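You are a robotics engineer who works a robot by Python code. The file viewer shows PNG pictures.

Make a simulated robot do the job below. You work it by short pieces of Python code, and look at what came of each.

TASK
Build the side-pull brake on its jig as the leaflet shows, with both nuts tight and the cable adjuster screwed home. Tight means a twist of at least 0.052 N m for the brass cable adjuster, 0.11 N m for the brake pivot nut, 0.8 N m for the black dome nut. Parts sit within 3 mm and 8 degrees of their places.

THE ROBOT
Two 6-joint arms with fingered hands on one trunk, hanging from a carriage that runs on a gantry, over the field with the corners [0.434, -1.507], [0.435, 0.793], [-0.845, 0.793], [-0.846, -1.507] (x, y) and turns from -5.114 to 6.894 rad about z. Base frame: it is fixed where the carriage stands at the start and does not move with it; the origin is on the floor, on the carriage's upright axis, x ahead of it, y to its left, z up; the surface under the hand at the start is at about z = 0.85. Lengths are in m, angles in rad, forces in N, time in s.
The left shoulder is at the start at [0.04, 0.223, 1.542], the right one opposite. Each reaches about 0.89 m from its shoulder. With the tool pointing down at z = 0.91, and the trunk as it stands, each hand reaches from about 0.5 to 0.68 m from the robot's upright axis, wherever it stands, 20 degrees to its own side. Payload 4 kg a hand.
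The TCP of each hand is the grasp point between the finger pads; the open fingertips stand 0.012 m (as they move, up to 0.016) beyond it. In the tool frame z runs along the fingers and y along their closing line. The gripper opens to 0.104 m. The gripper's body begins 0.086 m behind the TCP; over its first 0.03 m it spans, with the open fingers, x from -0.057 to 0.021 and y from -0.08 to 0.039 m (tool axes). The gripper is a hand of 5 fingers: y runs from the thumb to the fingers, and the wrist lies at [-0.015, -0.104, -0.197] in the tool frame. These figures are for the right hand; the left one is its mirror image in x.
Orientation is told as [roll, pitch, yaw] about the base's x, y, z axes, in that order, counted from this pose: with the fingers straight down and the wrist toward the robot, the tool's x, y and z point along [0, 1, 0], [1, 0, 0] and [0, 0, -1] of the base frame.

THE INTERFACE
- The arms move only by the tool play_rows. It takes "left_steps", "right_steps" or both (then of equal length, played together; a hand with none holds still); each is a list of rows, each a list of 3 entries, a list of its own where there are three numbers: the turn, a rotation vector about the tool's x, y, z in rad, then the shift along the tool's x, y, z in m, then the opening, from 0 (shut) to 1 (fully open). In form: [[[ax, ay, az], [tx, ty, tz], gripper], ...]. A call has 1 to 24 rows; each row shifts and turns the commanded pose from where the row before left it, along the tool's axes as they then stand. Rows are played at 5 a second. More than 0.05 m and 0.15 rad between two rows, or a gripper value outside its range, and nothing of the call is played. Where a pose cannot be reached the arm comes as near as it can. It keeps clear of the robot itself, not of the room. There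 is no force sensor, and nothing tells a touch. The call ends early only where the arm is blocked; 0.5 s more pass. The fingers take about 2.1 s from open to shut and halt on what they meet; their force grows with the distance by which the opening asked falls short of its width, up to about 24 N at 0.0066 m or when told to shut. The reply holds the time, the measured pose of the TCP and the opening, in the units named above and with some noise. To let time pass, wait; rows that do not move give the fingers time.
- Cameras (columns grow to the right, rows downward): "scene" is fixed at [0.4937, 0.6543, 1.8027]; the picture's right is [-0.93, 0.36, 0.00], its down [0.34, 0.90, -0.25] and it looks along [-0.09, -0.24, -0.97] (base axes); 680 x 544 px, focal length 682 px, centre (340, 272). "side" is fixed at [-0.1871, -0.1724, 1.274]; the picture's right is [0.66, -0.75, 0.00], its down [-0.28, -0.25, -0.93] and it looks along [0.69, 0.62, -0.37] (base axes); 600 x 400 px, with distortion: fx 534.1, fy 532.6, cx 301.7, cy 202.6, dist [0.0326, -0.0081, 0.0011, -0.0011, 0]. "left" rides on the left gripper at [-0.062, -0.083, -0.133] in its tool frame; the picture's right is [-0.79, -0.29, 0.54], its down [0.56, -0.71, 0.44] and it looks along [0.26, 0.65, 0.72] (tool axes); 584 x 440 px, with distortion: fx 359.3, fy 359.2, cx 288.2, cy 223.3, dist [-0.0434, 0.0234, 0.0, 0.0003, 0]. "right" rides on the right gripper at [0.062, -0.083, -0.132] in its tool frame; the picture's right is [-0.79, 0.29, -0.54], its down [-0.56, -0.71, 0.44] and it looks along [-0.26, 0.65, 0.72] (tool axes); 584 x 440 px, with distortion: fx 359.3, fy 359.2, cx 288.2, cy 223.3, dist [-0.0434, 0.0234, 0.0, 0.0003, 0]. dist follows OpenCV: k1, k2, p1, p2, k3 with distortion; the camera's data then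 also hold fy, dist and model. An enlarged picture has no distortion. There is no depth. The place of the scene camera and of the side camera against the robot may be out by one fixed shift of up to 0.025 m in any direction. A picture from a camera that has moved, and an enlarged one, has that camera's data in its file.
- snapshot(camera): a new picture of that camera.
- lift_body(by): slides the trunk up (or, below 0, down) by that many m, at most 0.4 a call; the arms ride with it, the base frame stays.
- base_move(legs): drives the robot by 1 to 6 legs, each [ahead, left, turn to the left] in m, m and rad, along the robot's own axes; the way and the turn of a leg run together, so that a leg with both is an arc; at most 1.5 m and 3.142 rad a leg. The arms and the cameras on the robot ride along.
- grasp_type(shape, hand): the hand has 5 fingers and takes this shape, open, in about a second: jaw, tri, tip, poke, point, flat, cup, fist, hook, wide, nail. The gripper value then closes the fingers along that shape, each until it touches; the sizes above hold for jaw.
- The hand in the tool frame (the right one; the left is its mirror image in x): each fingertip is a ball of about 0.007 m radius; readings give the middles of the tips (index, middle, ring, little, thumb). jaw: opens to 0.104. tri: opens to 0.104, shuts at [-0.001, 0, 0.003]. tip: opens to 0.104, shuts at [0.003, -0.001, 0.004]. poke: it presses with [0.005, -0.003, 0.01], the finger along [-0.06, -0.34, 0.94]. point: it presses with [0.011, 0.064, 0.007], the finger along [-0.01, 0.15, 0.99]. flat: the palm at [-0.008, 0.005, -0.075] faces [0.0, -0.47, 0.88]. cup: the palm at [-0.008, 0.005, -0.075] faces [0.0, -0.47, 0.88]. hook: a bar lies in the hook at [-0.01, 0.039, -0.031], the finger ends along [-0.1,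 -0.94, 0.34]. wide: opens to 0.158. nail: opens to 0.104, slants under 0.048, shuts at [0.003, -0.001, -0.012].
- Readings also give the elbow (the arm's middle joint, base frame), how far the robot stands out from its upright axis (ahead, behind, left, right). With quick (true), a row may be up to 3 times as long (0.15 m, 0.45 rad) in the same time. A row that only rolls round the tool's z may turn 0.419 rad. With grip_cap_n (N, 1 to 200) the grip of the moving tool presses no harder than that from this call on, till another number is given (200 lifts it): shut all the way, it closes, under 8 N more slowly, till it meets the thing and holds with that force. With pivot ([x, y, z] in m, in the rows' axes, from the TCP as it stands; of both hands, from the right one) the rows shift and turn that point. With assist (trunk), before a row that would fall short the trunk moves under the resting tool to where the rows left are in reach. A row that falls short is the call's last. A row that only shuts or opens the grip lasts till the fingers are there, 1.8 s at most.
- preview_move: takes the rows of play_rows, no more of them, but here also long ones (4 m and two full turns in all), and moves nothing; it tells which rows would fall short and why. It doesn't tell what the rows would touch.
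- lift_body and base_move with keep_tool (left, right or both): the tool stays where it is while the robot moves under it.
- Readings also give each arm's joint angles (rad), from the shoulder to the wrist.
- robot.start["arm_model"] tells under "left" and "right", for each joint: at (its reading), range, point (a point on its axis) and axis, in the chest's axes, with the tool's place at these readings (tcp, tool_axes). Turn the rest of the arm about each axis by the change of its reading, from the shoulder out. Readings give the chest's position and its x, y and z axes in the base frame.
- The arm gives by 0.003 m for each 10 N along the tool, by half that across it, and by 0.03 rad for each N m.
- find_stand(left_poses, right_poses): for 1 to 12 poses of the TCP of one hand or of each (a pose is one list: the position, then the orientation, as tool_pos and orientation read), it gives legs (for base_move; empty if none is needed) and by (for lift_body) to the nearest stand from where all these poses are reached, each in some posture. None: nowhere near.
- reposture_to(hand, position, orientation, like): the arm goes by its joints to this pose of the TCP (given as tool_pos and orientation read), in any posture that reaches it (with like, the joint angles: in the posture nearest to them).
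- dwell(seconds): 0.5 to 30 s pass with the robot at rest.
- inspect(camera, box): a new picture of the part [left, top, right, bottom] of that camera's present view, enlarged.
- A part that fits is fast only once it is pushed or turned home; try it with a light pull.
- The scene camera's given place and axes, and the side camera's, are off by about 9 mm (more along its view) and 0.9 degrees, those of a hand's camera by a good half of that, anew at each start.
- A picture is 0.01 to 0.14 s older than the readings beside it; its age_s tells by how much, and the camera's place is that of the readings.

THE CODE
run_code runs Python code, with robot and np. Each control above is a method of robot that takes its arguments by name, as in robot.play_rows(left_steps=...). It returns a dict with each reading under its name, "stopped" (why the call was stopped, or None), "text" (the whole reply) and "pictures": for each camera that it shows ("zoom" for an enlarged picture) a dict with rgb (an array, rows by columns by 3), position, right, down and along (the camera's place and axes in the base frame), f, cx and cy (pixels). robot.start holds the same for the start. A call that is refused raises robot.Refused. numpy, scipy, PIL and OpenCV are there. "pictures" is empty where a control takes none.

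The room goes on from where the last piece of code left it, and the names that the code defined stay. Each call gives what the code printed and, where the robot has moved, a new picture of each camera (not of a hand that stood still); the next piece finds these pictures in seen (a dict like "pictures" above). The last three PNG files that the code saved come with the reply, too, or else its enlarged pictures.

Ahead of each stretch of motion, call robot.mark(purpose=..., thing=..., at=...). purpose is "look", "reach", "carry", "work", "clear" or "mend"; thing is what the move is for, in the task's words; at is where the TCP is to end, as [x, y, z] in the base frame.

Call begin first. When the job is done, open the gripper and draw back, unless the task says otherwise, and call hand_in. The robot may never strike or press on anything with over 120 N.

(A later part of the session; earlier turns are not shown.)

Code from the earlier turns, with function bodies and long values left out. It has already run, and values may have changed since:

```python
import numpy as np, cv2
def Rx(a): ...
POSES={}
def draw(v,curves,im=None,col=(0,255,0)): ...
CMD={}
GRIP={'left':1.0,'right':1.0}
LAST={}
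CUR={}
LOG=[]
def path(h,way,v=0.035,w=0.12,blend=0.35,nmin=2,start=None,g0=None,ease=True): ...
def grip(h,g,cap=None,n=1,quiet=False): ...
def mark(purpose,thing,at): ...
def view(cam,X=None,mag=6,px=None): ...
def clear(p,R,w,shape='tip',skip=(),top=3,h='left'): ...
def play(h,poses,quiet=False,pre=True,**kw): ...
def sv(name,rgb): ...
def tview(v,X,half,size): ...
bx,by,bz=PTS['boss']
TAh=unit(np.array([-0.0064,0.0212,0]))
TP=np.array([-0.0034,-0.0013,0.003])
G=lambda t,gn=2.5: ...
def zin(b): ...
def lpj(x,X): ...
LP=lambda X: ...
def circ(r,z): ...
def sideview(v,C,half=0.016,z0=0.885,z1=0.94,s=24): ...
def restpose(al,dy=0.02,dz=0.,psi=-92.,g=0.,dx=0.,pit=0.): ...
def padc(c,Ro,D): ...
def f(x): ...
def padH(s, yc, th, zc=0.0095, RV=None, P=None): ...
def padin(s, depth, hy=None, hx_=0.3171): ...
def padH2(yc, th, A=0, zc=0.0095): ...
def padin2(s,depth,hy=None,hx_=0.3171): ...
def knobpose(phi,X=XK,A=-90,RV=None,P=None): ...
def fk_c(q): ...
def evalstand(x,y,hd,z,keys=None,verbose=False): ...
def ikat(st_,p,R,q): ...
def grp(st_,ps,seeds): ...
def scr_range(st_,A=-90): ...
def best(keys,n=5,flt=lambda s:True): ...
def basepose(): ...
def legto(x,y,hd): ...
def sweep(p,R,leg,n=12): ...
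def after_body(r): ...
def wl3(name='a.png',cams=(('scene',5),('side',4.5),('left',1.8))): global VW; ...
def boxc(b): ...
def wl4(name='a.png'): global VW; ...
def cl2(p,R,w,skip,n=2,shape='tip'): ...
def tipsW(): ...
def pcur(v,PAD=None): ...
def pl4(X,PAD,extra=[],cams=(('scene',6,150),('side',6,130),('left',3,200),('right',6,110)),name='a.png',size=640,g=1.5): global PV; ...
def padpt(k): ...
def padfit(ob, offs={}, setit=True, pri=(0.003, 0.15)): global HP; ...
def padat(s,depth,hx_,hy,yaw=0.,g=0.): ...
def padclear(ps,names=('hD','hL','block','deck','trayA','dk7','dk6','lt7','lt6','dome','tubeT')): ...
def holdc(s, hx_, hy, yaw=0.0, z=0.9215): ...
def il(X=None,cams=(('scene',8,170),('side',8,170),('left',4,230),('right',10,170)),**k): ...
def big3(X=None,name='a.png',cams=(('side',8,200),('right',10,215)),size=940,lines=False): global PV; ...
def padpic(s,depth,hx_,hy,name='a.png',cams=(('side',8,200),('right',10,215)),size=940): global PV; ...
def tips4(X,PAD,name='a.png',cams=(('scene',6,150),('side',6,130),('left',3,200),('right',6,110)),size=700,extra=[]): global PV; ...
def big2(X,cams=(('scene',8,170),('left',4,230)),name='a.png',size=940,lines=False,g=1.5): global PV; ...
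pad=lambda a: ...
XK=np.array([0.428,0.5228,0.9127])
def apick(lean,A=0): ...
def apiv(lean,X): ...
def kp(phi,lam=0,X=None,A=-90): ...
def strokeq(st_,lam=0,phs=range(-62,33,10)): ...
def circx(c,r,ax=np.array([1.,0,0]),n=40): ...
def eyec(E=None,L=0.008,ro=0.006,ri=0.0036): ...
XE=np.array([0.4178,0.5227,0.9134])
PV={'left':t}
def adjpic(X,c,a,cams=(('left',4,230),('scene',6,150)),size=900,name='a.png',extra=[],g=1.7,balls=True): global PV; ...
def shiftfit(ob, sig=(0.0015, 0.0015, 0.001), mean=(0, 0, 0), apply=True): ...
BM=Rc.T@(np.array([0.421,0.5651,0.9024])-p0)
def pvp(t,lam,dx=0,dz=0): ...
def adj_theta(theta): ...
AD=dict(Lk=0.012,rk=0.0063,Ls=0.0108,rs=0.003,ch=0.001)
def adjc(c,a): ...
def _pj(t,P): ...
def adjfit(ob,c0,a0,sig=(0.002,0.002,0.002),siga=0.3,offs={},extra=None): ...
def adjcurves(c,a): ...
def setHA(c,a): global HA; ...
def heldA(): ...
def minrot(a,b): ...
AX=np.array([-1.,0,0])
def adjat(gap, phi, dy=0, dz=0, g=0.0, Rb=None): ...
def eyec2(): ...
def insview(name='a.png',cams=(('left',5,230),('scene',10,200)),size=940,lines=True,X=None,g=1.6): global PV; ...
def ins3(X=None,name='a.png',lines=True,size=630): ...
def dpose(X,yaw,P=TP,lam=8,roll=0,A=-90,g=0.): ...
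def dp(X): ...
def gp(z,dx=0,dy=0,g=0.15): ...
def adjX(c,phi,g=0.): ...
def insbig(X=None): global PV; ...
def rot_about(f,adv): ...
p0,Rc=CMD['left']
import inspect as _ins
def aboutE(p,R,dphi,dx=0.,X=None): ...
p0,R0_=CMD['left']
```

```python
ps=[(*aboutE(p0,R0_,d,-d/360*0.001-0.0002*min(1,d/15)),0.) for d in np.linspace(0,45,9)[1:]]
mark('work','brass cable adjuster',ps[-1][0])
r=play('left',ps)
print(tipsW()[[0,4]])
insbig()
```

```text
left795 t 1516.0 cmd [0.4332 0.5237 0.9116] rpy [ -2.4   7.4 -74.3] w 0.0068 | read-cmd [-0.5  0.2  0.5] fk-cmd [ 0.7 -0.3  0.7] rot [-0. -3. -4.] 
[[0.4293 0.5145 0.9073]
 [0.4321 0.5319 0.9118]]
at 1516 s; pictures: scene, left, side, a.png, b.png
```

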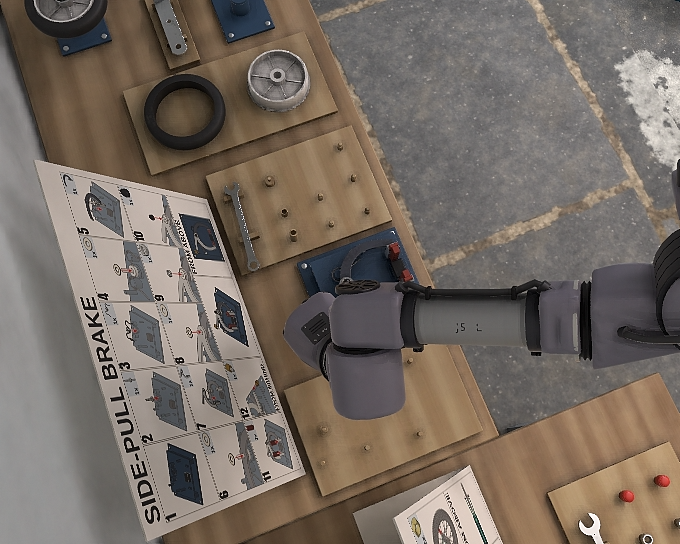

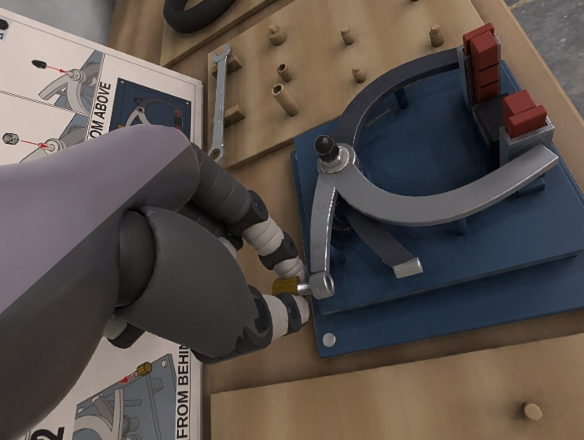

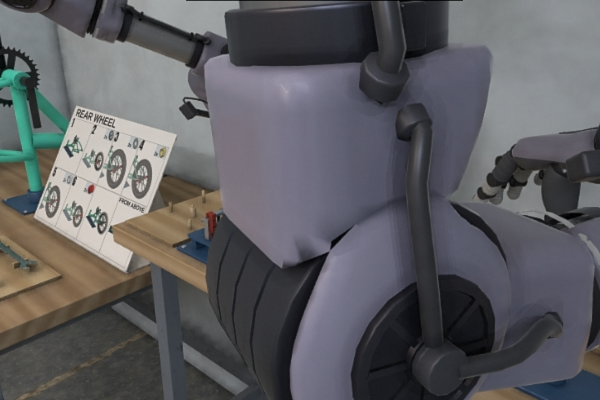

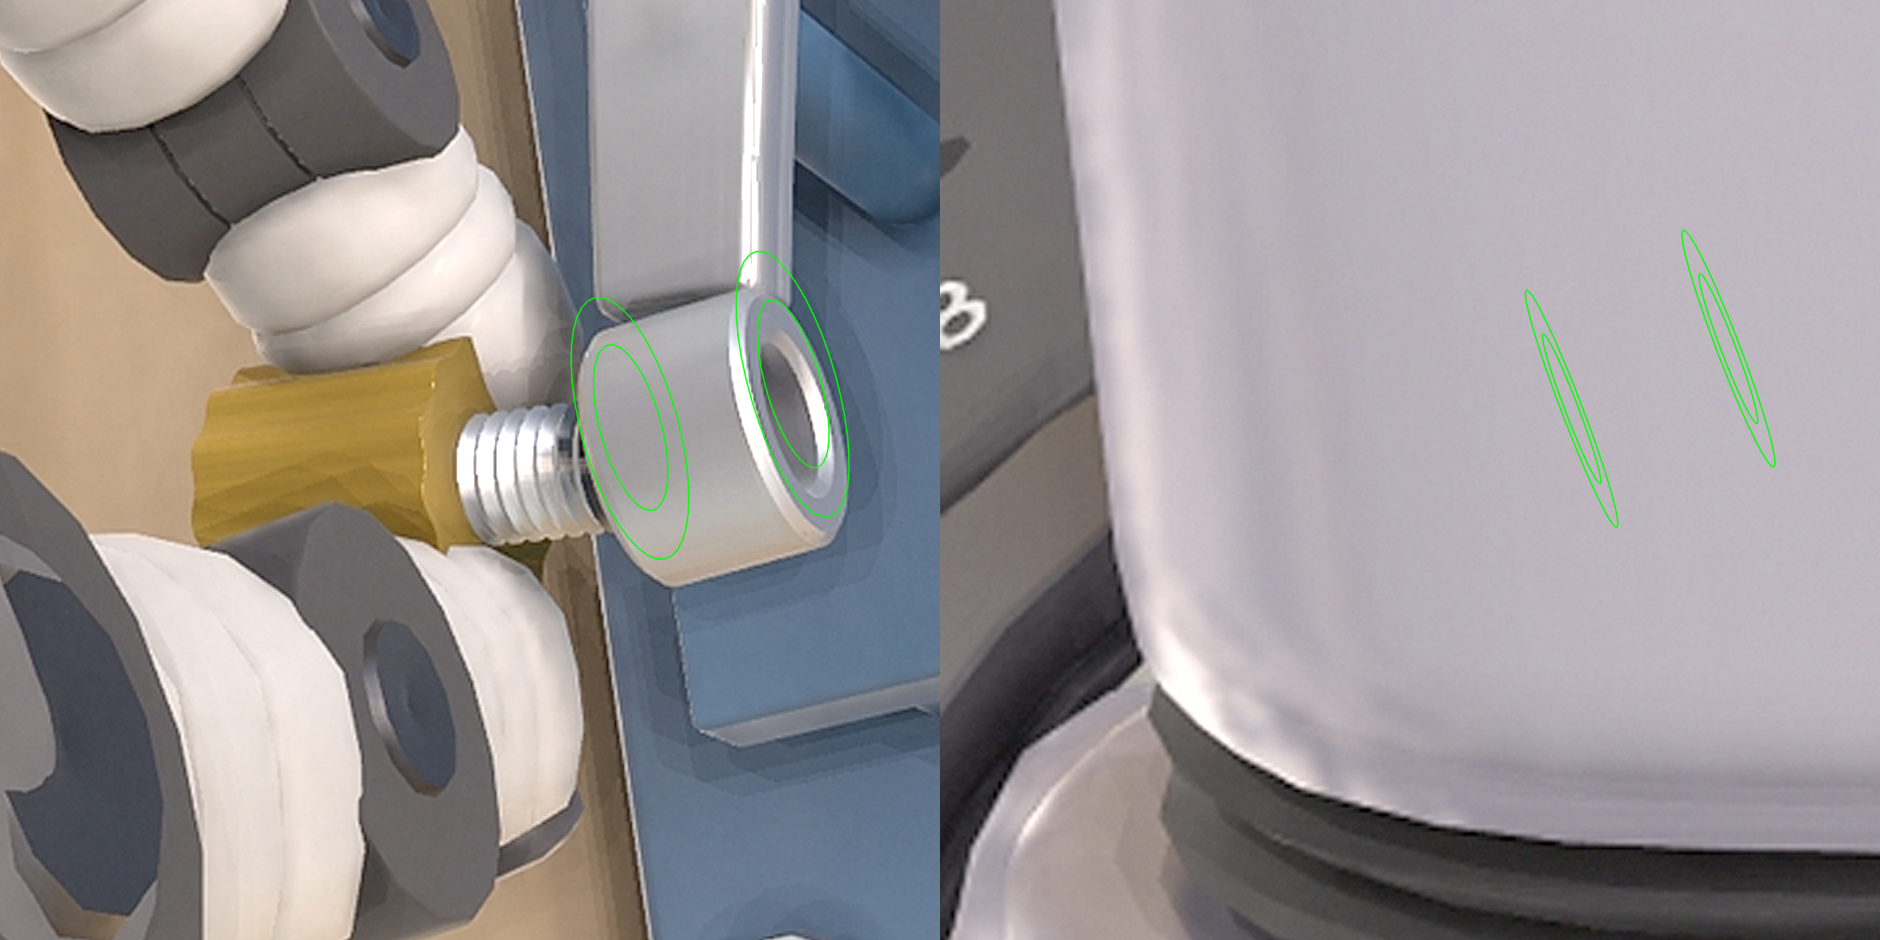

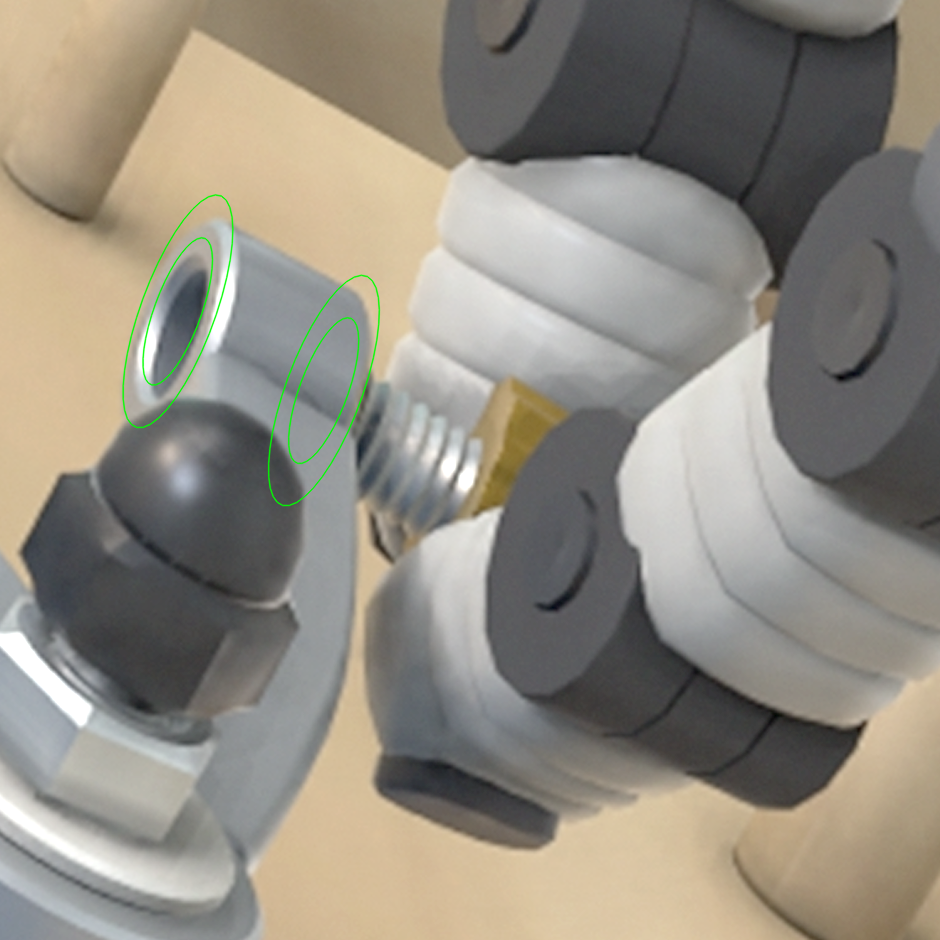

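```python
print(AD)
mark('mend','brass cable adjuster',CMD['left'][0])
r=grip('left',0.115)
print(tipsW()[[0,4]])
insbig()
```

```text
{'Lk': 0.012, 'rk': 0.0063, 'Ls': 0.011, 'rs': 0.003, 'ch': 0.0022, 'rt': 0.0023}
left796 t 1516.9 cmd [0.4332 0.5237 0.9116] rpy [ -2.4   7.5 -74.3] w 0.0116 | read-cmd [-0.6  0.3  0.6] fk-cmd [0.4 0.1 0.6] rot [ 2. -2. -4.] 
[[0.4299 0.5124 0.9072]
 [0.4311 0.5339 0.9111]]
at 1517 s; pictures: scene, left, side, a.png, b.png
```

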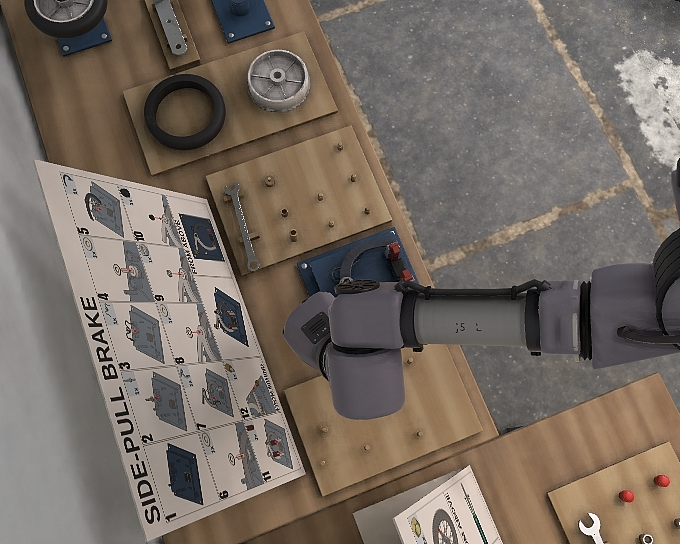

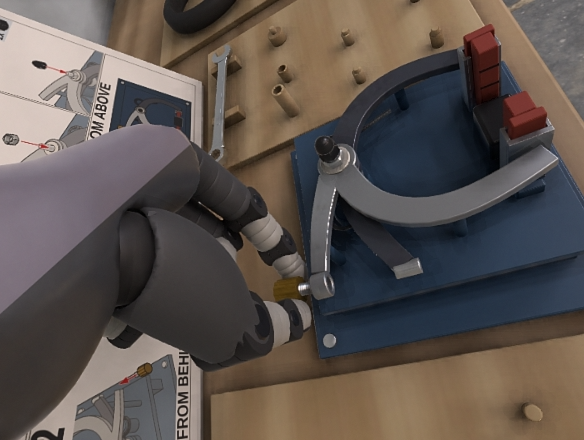

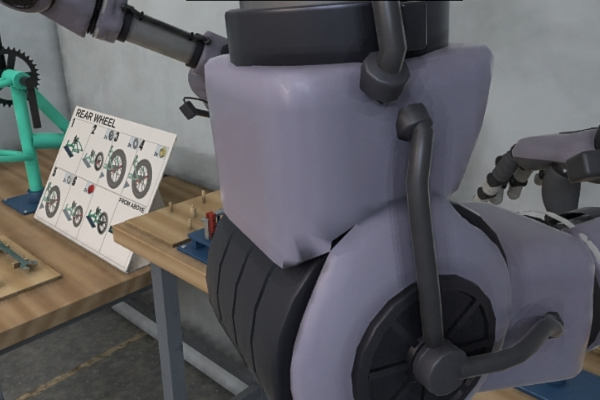

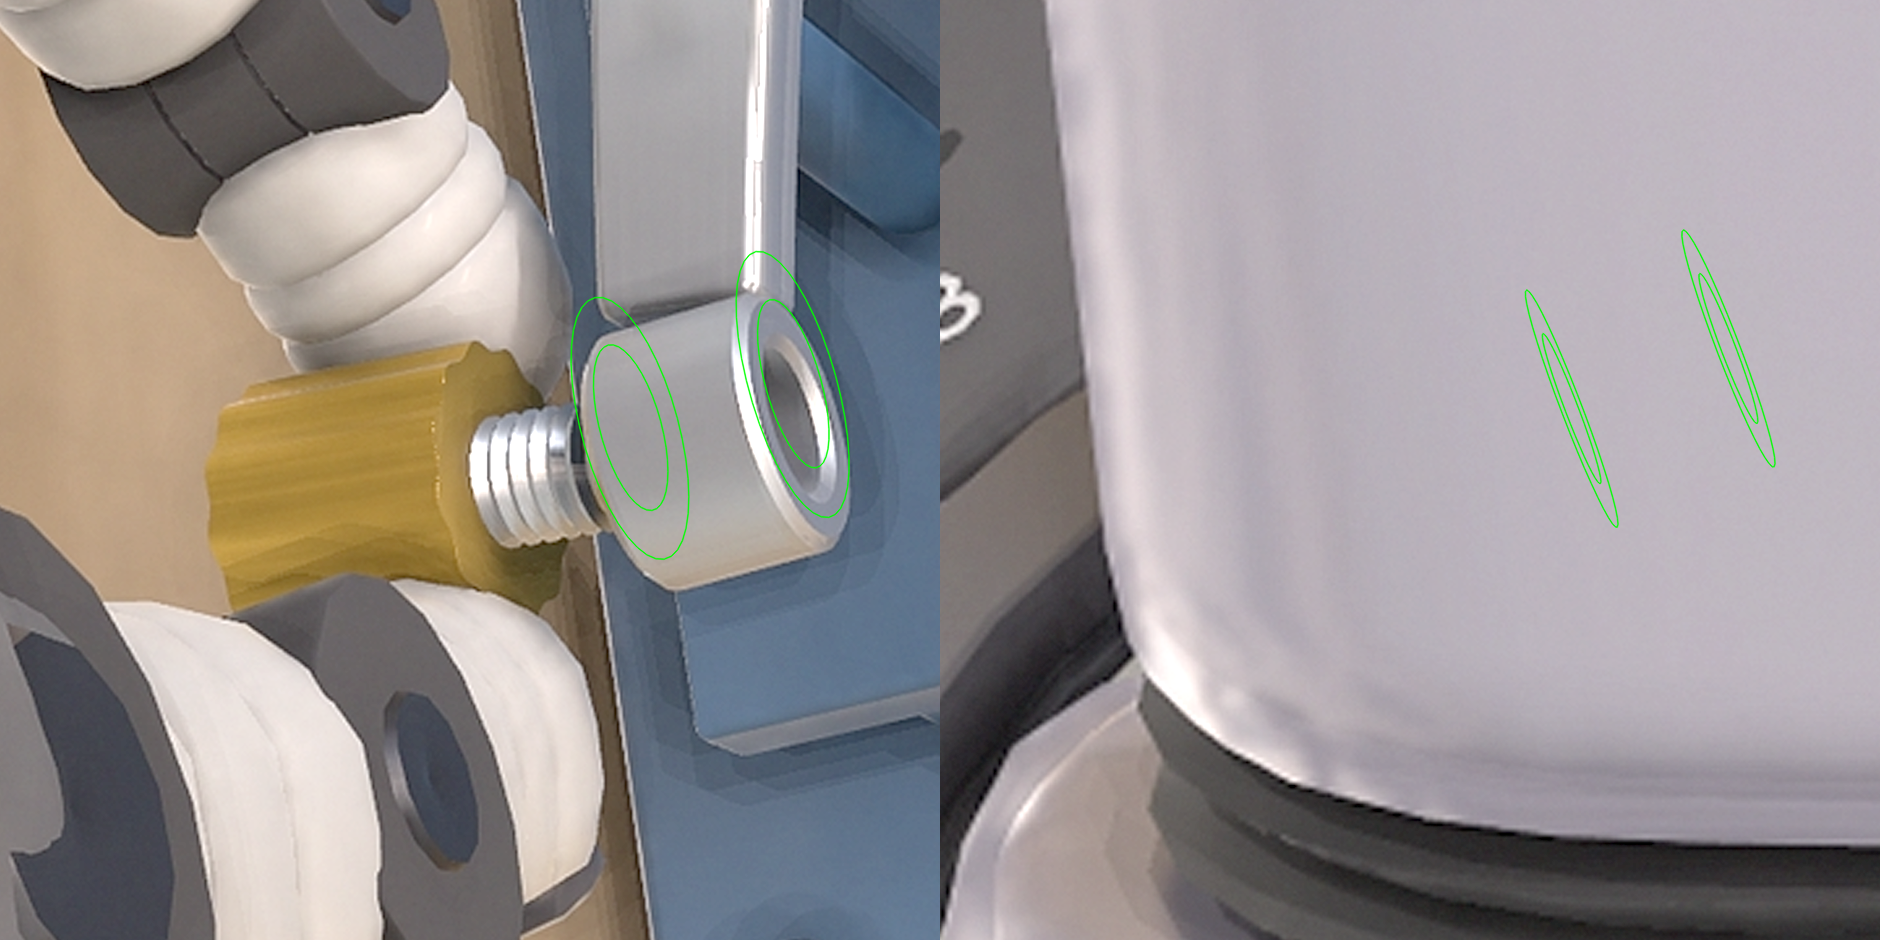

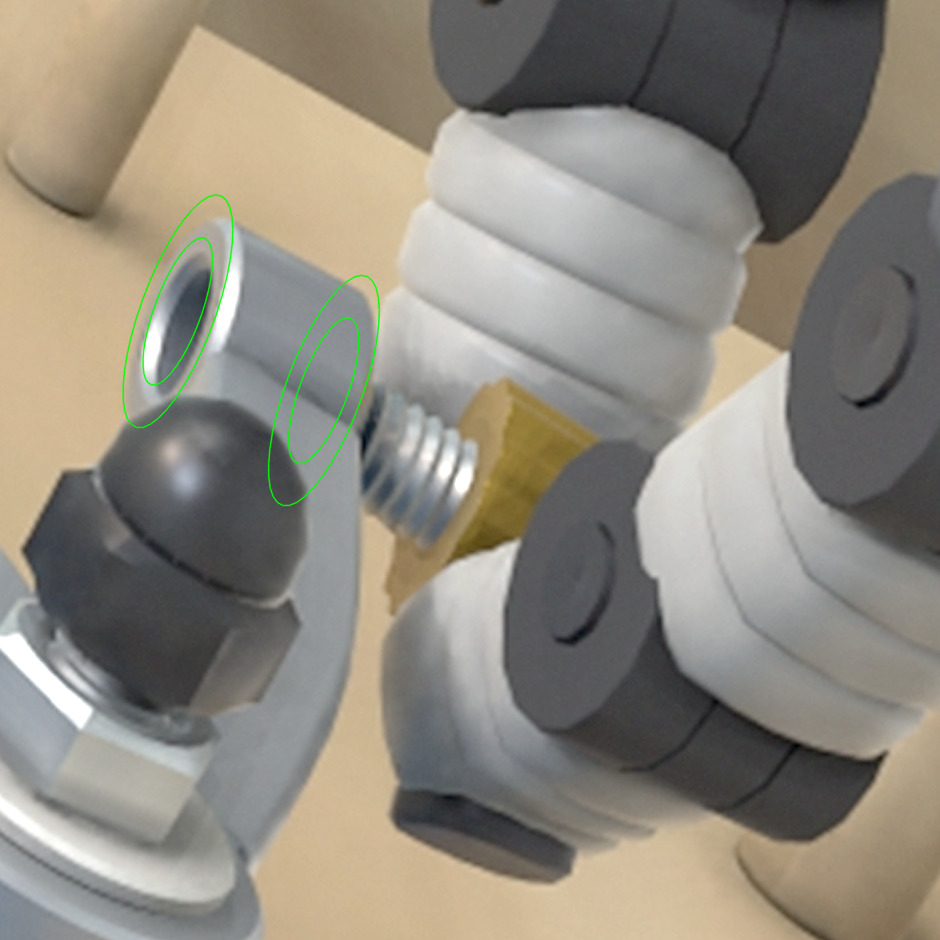

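```python
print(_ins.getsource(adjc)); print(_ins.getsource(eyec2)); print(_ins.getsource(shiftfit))
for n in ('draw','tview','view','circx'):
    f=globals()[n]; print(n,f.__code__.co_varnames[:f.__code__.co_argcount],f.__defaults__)
def insov(gap,dy=0,dz=0,name='a.png'):
    # gap: knob front face to eye rear face
    c=XE+[gap+0.006,dy,dz]
    sv(name,np.hstack([draw(G(PV[k],1.6),eyec2()+adjc(c,AX)) for k in ('left','right')]))
insov(0.006)
```

```text
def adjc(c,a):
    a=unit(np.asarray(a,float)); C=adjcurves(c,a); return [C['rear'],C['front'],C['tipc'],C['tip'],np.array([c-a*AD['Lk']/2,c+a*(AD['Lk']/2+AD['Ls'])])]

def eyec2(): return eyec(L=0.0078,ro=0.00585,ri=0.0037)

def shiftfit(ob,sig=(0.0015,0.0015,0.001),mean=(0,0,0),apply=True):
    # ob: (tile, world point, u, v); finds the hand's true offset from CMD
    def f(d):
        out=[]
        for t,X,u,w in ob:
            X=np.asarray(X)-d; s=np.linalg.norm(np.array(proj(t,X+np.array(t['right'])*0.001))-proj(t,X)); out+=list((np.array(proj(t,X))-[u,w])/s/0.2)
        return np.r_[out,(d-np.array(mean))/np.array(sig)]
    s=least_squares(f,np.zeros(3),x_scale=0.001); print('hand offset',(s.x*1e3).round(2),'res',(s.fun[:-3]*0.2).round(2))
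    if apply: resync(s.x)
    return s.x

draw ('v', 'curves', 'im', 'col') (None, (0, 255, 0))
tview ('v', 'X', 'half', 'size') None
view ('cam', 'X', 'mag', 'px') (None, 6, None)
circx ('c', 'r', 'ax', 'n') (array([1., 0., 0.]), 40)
at 1517 s; pictures: a.png
```

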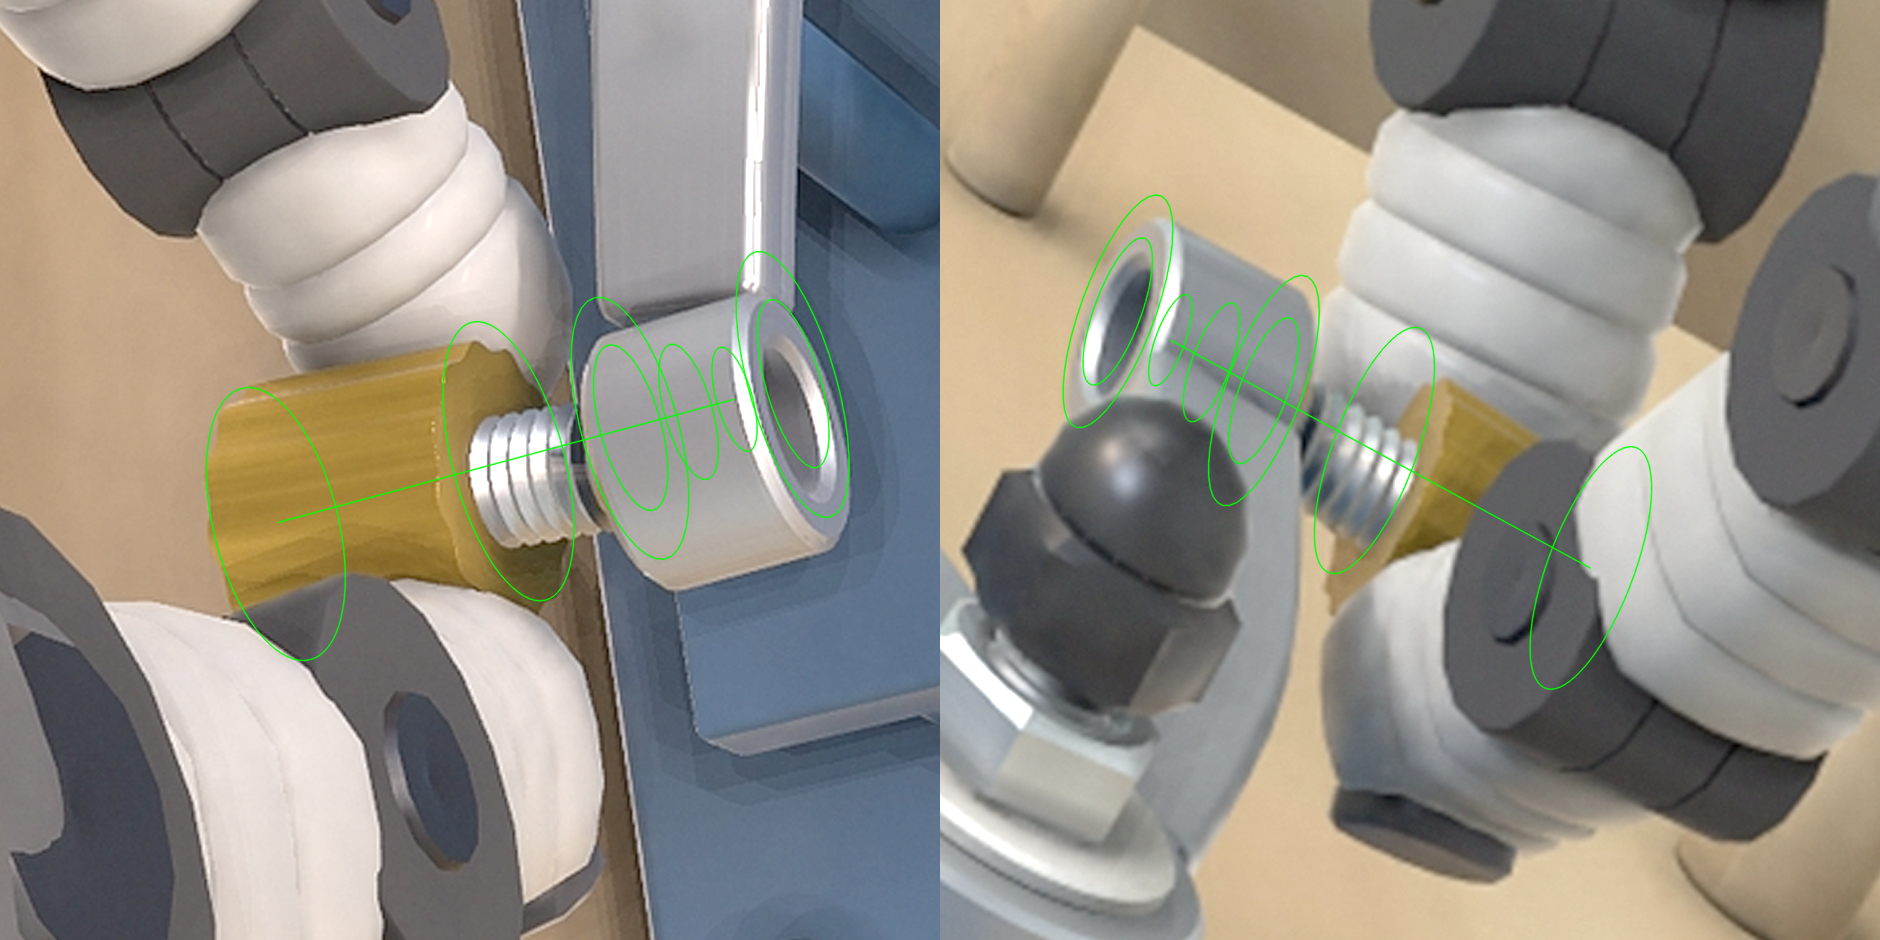

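```python
r=grip('left',0.17)
print(tipsW()[[0,4]], CMD['left'][0]+CMD['left'][1]@BM)
insbig(); insov(0.006)
import os; os.remove('b.png')
```

```text
left797 t 1518.0 cmd [0.4332 0.5237 0.9116] rpy [ -2.7   7.5 -74.3] w 0.0157 | read-cmd [-0.6  0.3  0.6] fk-cmd [0.4 0.1 0.6] rot [ 1.  2. -2.] 
[[0.4301 0.5071 0.9072]
 [0.4287 0.5393 0.9101]] [0.4302 0.5239 0.9085]
at 1518 s; pictures: scene, left, side, a.png
```

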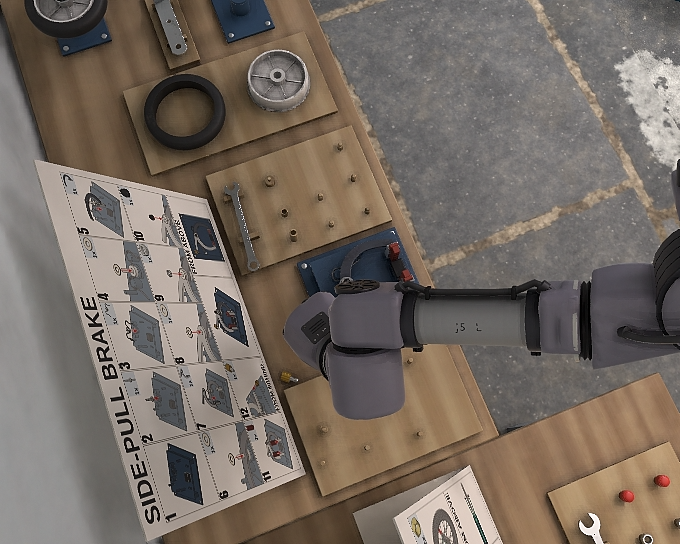

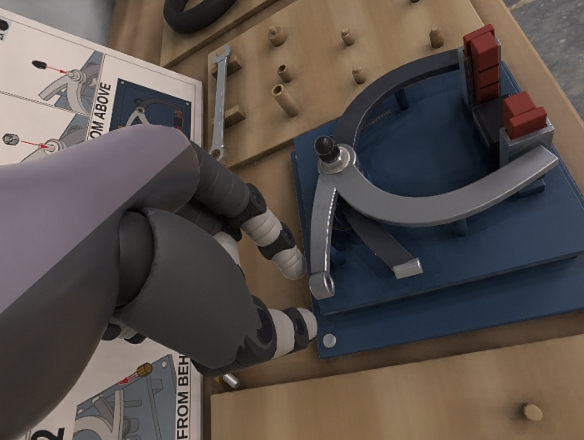

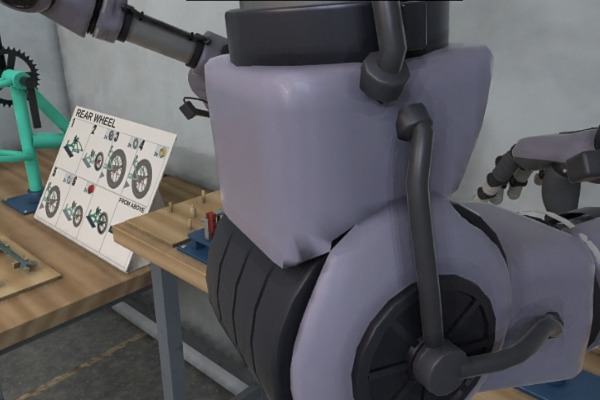

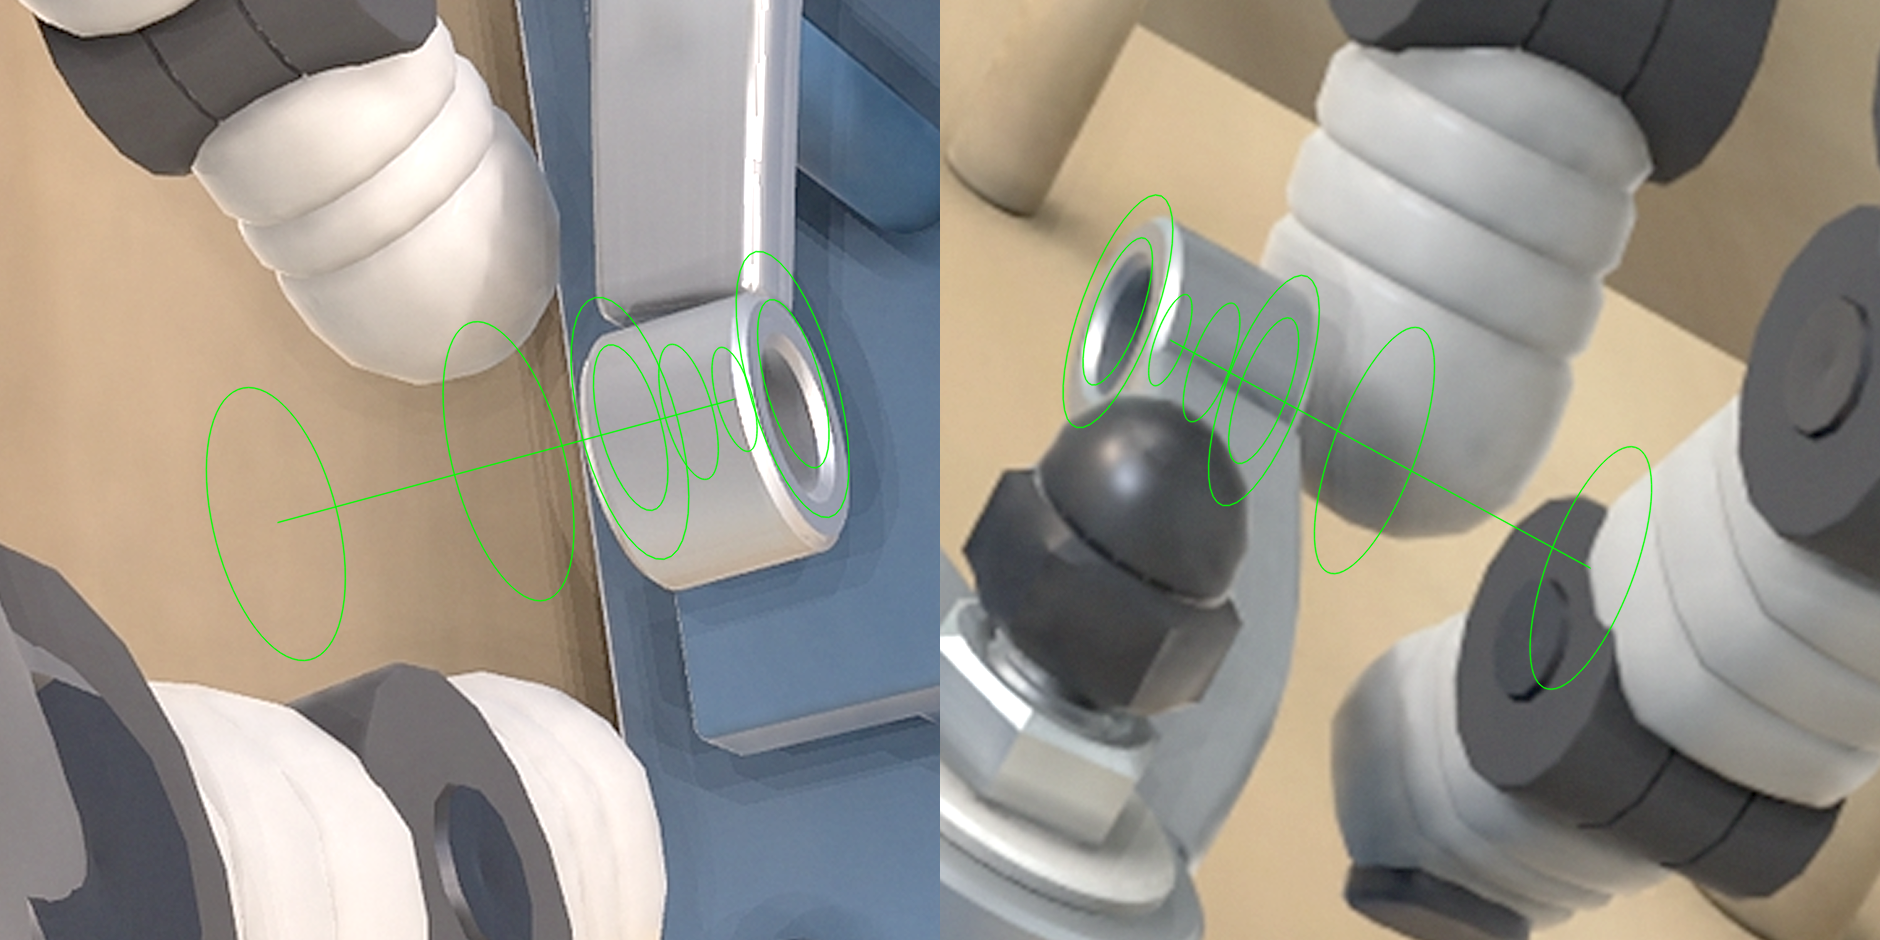

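```python
print(type(LOG),len(LOG)); 
try:
    print(LOG[-1] if isinstance(LOG,list) else list(LOG.items())[-1])
except Exception as e: print(e)
print(len(POSES)); 
X=np.array([0.505,0.552,0.857])
vs=[tview(view('scene',X,8),X,260,900),tview(view('left',X,3),X,260,900)]
sv('a.png',np.hstack([draw(G(v,1.5),[circx(X,0.001)]) for v in vs]))
```

```text
<class 'list'> 797
{'stopped': None, 'time_s': 1518.0, 'left_tool_pos': [0.4326, 0.524, 0.9122], 'left_orientation': [-0.047, 0.131, -1.296], 'left_width': 0.0157, 'left_shape': 'tip', 'left_fingertips': [[-0.0074, 0.0156, 0.0027], [0.01, -0.0024, -0.0516], [0.026, -0.0067, -0.0583], [0.0418, -0.0091, -0.0647], [0.0001, -0.0159, 0.0036]], 'left_joint angles': [-0.457, 0.867, 0.0, 1.667, 1.351, -0.908, -1.08], 'left_elbow': [0.1607, 0.6574, 1.2872], 'right_tool_pos': [0.3401, 0.011, 1.037], 'right_orientation': [-0.028, -0.284, 1.019], 'right_width': 0.1038, 'right_shape': 'jaw', 'right_fingertips': [[0.0112, 0.0577, 0.0025], [-0.0098, 0.0583, 0.0038], [-0.0308, 0.0591, 0.0002], [-0.0547, 0.0553, -0.0176], [-0.0003, -0.0592, 0.0024]], 'right_joint angles': [-0.051, 0.044, 0.0, 1.695, -2.183, 1.456, 1.716], 'right_elbow': [-0.033, -0.0482, 1.1526], "left joints allow a turn about the tool's z of": [1.396, -3.491], 'trunk travel left (down, up)': [-0.673, 0.127], 'robot x, y, heading': [0.0077, 0.1896, -0.387], 'stands out': [0.446, 0.101, 0.593, 0.29], 'chest position': [0.0089, 0.195, 1.4997], 'chest axes': [[0.9264, -0.3764, 0.0], [0.3764, 0.9264, 0.0], [0.0, 0.0, 1.0]], 'cmd': {'left': (array([0.4332, 0.5237, 0.9116]), array([[ 0.9592,  0.2717, -0.0784],
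       [ 0.2793, -0.9536,  0.1121],
       [-0.0443, -0.1294, -0.9906]])), 'right': (array([0.3405, 0.0111, 1.036 ]), array([[-0.8472,  0.5031,  0.1706],
       [ 0.5306,  0.8174,  0.2243],
       [-0.0266,  0.2806, -0.9595]]))}, 'n': 797}
832
at 1518 s; pictures: a.png
```

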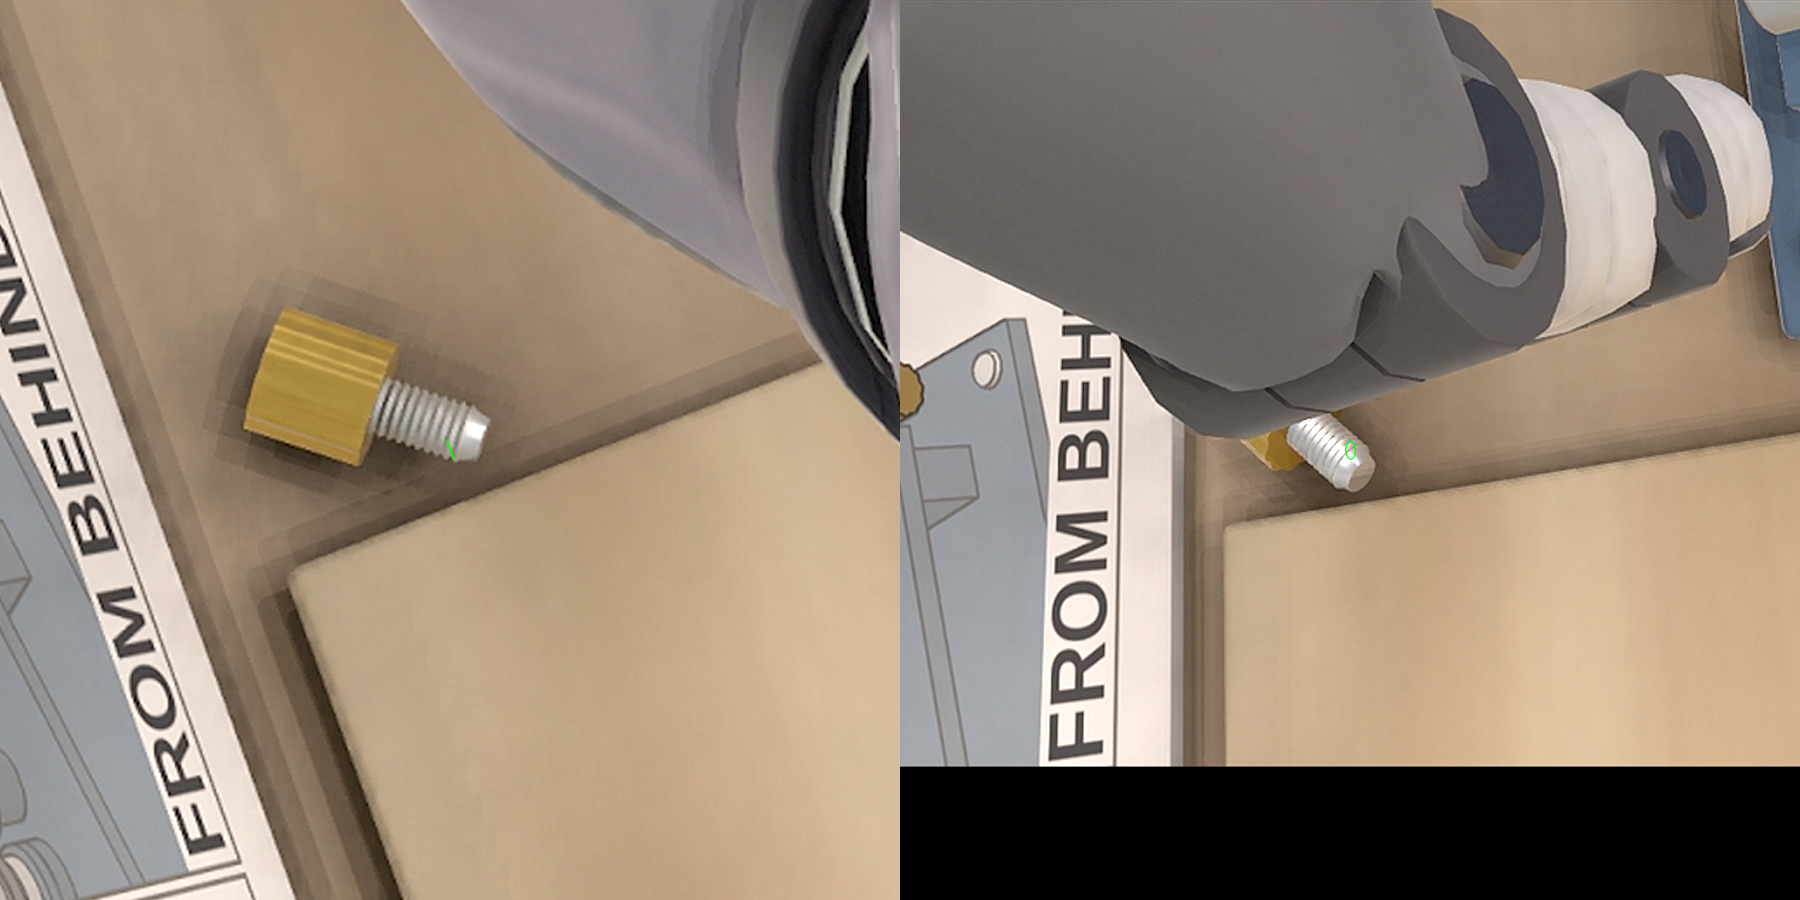

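```python
out=[]
for e in LOG:
    for h in ('left','right'):
        p,R=e['cmd'][h]
        if np.hypot(p[0]-bx,p[1]-by)<0.012 and p[2]<0.96:
            o=np.degrees(e[h+'_orientation'])
            out.append((e['n'],e['time_s'],h[0],e[h+'_shape'][:3],round(p[2]*1e3,1),round(e[h+'_tool_pos'][2]*1e3,1),int(o[2]),round(e[h+'_width']*1e3,1)))
print(len(out))
for o in out:
    if o[0]>250: print(*o,end=' | ')
```

```text
162
278 618.8 l nai 930.5 928.2 116 4.3 | 279 619.9 l nai 927.6 925.2 115 4.3 | 280 621.2 l nai 926.5 925.0 115 0.0 | 283 633.6 l tip 938.0 936.5 25 20.6 | 284 635.0 l tip 928.4 925.4 25 21.8 | 285 635.8 l tip 929.4 927.5 25 21.8 | 286 637.1 l tip 929.4 927.4 25 16.9 | 287 638.6 l tip 929.4 928.9 25 2.5 | 288 640.4 l tip 929.4 927.2 25 13.1 | 296 656.7 l nai 927.7 926.4 115 4.5 | 297 657.7 l nai 925.8 922.6 115 4.5 | 298 658.8 l nai 924.5 922.2 115 4.1 | 299 660.0 l nai 924.5 922.2 115 11.4 | 300 661.4 l nai 954.5 951.8 115 30.9 | 301 662.3 l tip 954.5 951.6 115 99.1 | 302 665.6 l tip 929.6 928.0 121 19.9 | 303 667.4 l tip 929.6 932.6 121 0.1 | 304 673.1 l tip 929.6 927.7 121 0.6 | 305 680.8 l tip 929.5 928.6 2 0.1 | 306 686.0 l tip 929.4 929.1 -118 5.8 | 307 686.9 l tip 929.4 929.1 -118 19.8 | 308 692.1 l tip 931.3 927.6 76 19.8 | 309 693.8 l tip 929.9 927.8 122 19.8 | 310 695.3 l tip 929.9 931.4 122 9.8 | 311 700.6 l tip 929.2 931.0 -72 7.0 | 312 702.5 l tip 928.9 931.4 -118 8.8 | 313 703.6 l tip 928.9 925.9 -117 20.8 | 314 709.1 l tip 931.0 929.6 76 21.4 | 315 710.8 l tip 928.9 927.0 122 21.4 | 316 712.2 l tip 928.9 931.4 122 9.5 | 317 717.6 l tip 928.5 927.2 -72 8.7 | 318 719.5 l tip 928.3 927.6 -118 7.8 | 319 720.4 l tip 928.3 927.6 -118 19.1 | 320 725.6 l tip 936.9 935.1 74 12.7 | 321 728.3 l tip 928.6 927.1 118 6.5 | 322 735.6 l tip 929.1 926.0 118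 6.0 | 323 742.5 l tip 928.4 928.0 -73 6.0 | 324 744.4 l tip 928.1 926.6 -118 6.4 | 325 745.3 l tip 928.1 926.6 -118 17.2 | 326 748.7 l tip 936.8 934.5 -2 6.8 | 327 750.8 l tip 928.3 927.2 -3 6.9 | 328 762.5 l tip 927.3 931.2 -3 0.3 | 329 765.1 l tip 926.8 930.9 -38 0.3 | 330 766.5 l tip 938.8 939.3 -38 26.6 | 365 855.5 l nai 927.8 927.4 59 14.2 | 366 857.8 l nai 917.7 916.8 118 14.2 | 367 858.7 l nai 916.0 914.3 118 14.2 | 368 860.0 l nai 916.0 918.8 118 0.0 | 369 862.7 l nai 915.8 917.9 48 1.1 | 370 867.1 l nai 915.4 917.0 -101 0.5 | 371 868.5 l nai 915.3 915.6 -123 0.5 | 372 869.5 l nai 915.3 914.9 -123 11.1 | 373 874.9 l nai 916.5 918.6 67 11.2 | 374 876.7 l nai 915.3 916.5 120 11.2 | 375 877.2 l nai 915.1 915.9 122 11.2 | 376 878.3 l nai 915.1 916.4 121 3.4 | 377 883.6 l nai 914.6 916.2 -65 2.2 | 378 884.9 l nai 914.5 916.9 -93 1.6 | 379 886.4 l nai 915.4 916.3 -93 13.5 | 380 888.6 l nai 916.2 916.7 -34 12.8 | 381 890.8 l nai 914.3 913.9 31 12.8 | 382 891.1 l nai 913.9 913.9 31 12.8 | 383 892.2 l nai 913.9 914.3 31 2.7 | 384 895.8 l nai 913.7 915.9 -54 2.0 | 385 898.7 l nai 913.5 915.7 -121 2.0 | 386 900.2 l nai 914.2 915.0 -122 15.7 | 387 902.0 l nai 937.2 937.8 -94 19.7 | 503 1062.5 l nai 929.4 929.4 -3 4.6 | 504 1063.4 l nai 925.9 925.5 -3 4.6 | 505 1064.5 l nai 922.9 923.8 -3 5.1 | 506 1065.4 l nai 922.7 923.6 -3 5.8 | 507 1069.0 l nai 922.3 923.8 -123 5.8 | 508 1070.8 l nai 923.7 923.6 -123 15.9 | 509 1076.1 l nai 923.1 923.0 73 15.9 | 510 1077.8 l nai 922.3 923.3 119 15.9 | 511 1079.1 l nai 922.3 923.1 119 6.3 | 512 1084.5 l nai 921.8 923.5 -71 3.9 | 513 1086.3 l nai 921.6 922.3 -124 4.3 | 514 1087.8 l nai 922.4 922.5 -124 16.0 | 515 1091.9 l nai 922.0 921.2 6 16.1 | 516 1093.2 l nai 922.0 922.5 6 5.5 | 517 1094.6 l nai 921.9 923.9 -24 4.9 | 518 1097.9 l nai 921.6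 923.9 -123 4.1 | 519 1099.4 l nai 922.4 922.9 -123 15.5 | 520 1104.7 l nai 922.4 923.1 73 15.6 | 521 1106.5 l nai 921.6 923.5 119 15.6 | 522 1108.0 l nai 921.6 923.6 119 4.6 | 523 1113.2 l nai 921.1 922.4 -71 3.9 | 524 1114.9 l nai 920.9 923.3 -123 3.3 | 525 1116.4 l nai 921.7 924.2 -123 15.7 | 526 1121.7 l nai 921.7 922.8 73 15.6 | 527 1123.3 l nai 920.9 922.0 119 15.6 | 528 1124.4 l nai 920.9 922.1 119 5.0 | 529 1129.6 l nai 920.4 923.0 -71 3.8 | 530 1131.4 l nai 920.3 922.6 -123 3.9 | 531 1132.9 l nai 921.1 923.0 -123 15.8 | 532 1138.1 l nai 921.1 923.6 73 15.8 | 533 1139.9 l nai 920.3 923.0 119 15.8 | 534 1141.4 l nai 920.3 923.2 118 3.9 | 535 1146.7 l nai 919.7 924.5 -71 3.6 | 536 1148.4 l nai 919.6 923.3 -123 3.5 | 537 1149.9 l nai 920.4 922.0 -123 16.0 | 538 1155.3 l nai 920.4 920.4 73 16.0 | 539 1156.8 l nai 919.6 919.1 119 16.0 | 540 1158.3 l nai 919.6 919.4 118 5.3 | 541 1163.7 l nai 919.0 921.8 -71 4.3 | 542 1165.6 l nai 918.9 920.9 -123 5.0 | 543 1167.1 l nai 919.7 921.0 -123 15.7 | 544 1172.4 l nai 919.7 919.3 73 15.6 | 545 1174.3 l nai 918.9 919.2 119 15.6 | 546 1175.6 l nai 918.9 919.3 119 6.6 | 547 1180.9 l nai 918.4 920.3 -71 5.8 | 548 1182.8 l nai 918.2 919.5 -123 5.4 | 549 1184.3 l nai 919.0 919.6 -123 16.0 | 550 1189.6 l nai 919.0 919.7 73 16.4 | 551 1191.3 l nai 918.2 918.7 119 16.4 | 552 1192.6 l nai 918.2 919.0 119 6.1 | 553 1198.0 l nai 917.7 919.1 -71 5.8 | 554 1199.8 l nai 917.6 919.2 -123 6.7 | 555 1201.3 l nai 918.4 917.8 -123 16.7 | 556 1202.8 l nai 957.1 956.7 -123 54.1 | 557 1204.0 l tri 957.1 956.6 -123 93.9 |
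at 1518 s; pictures: none, as the robot has not moved
```

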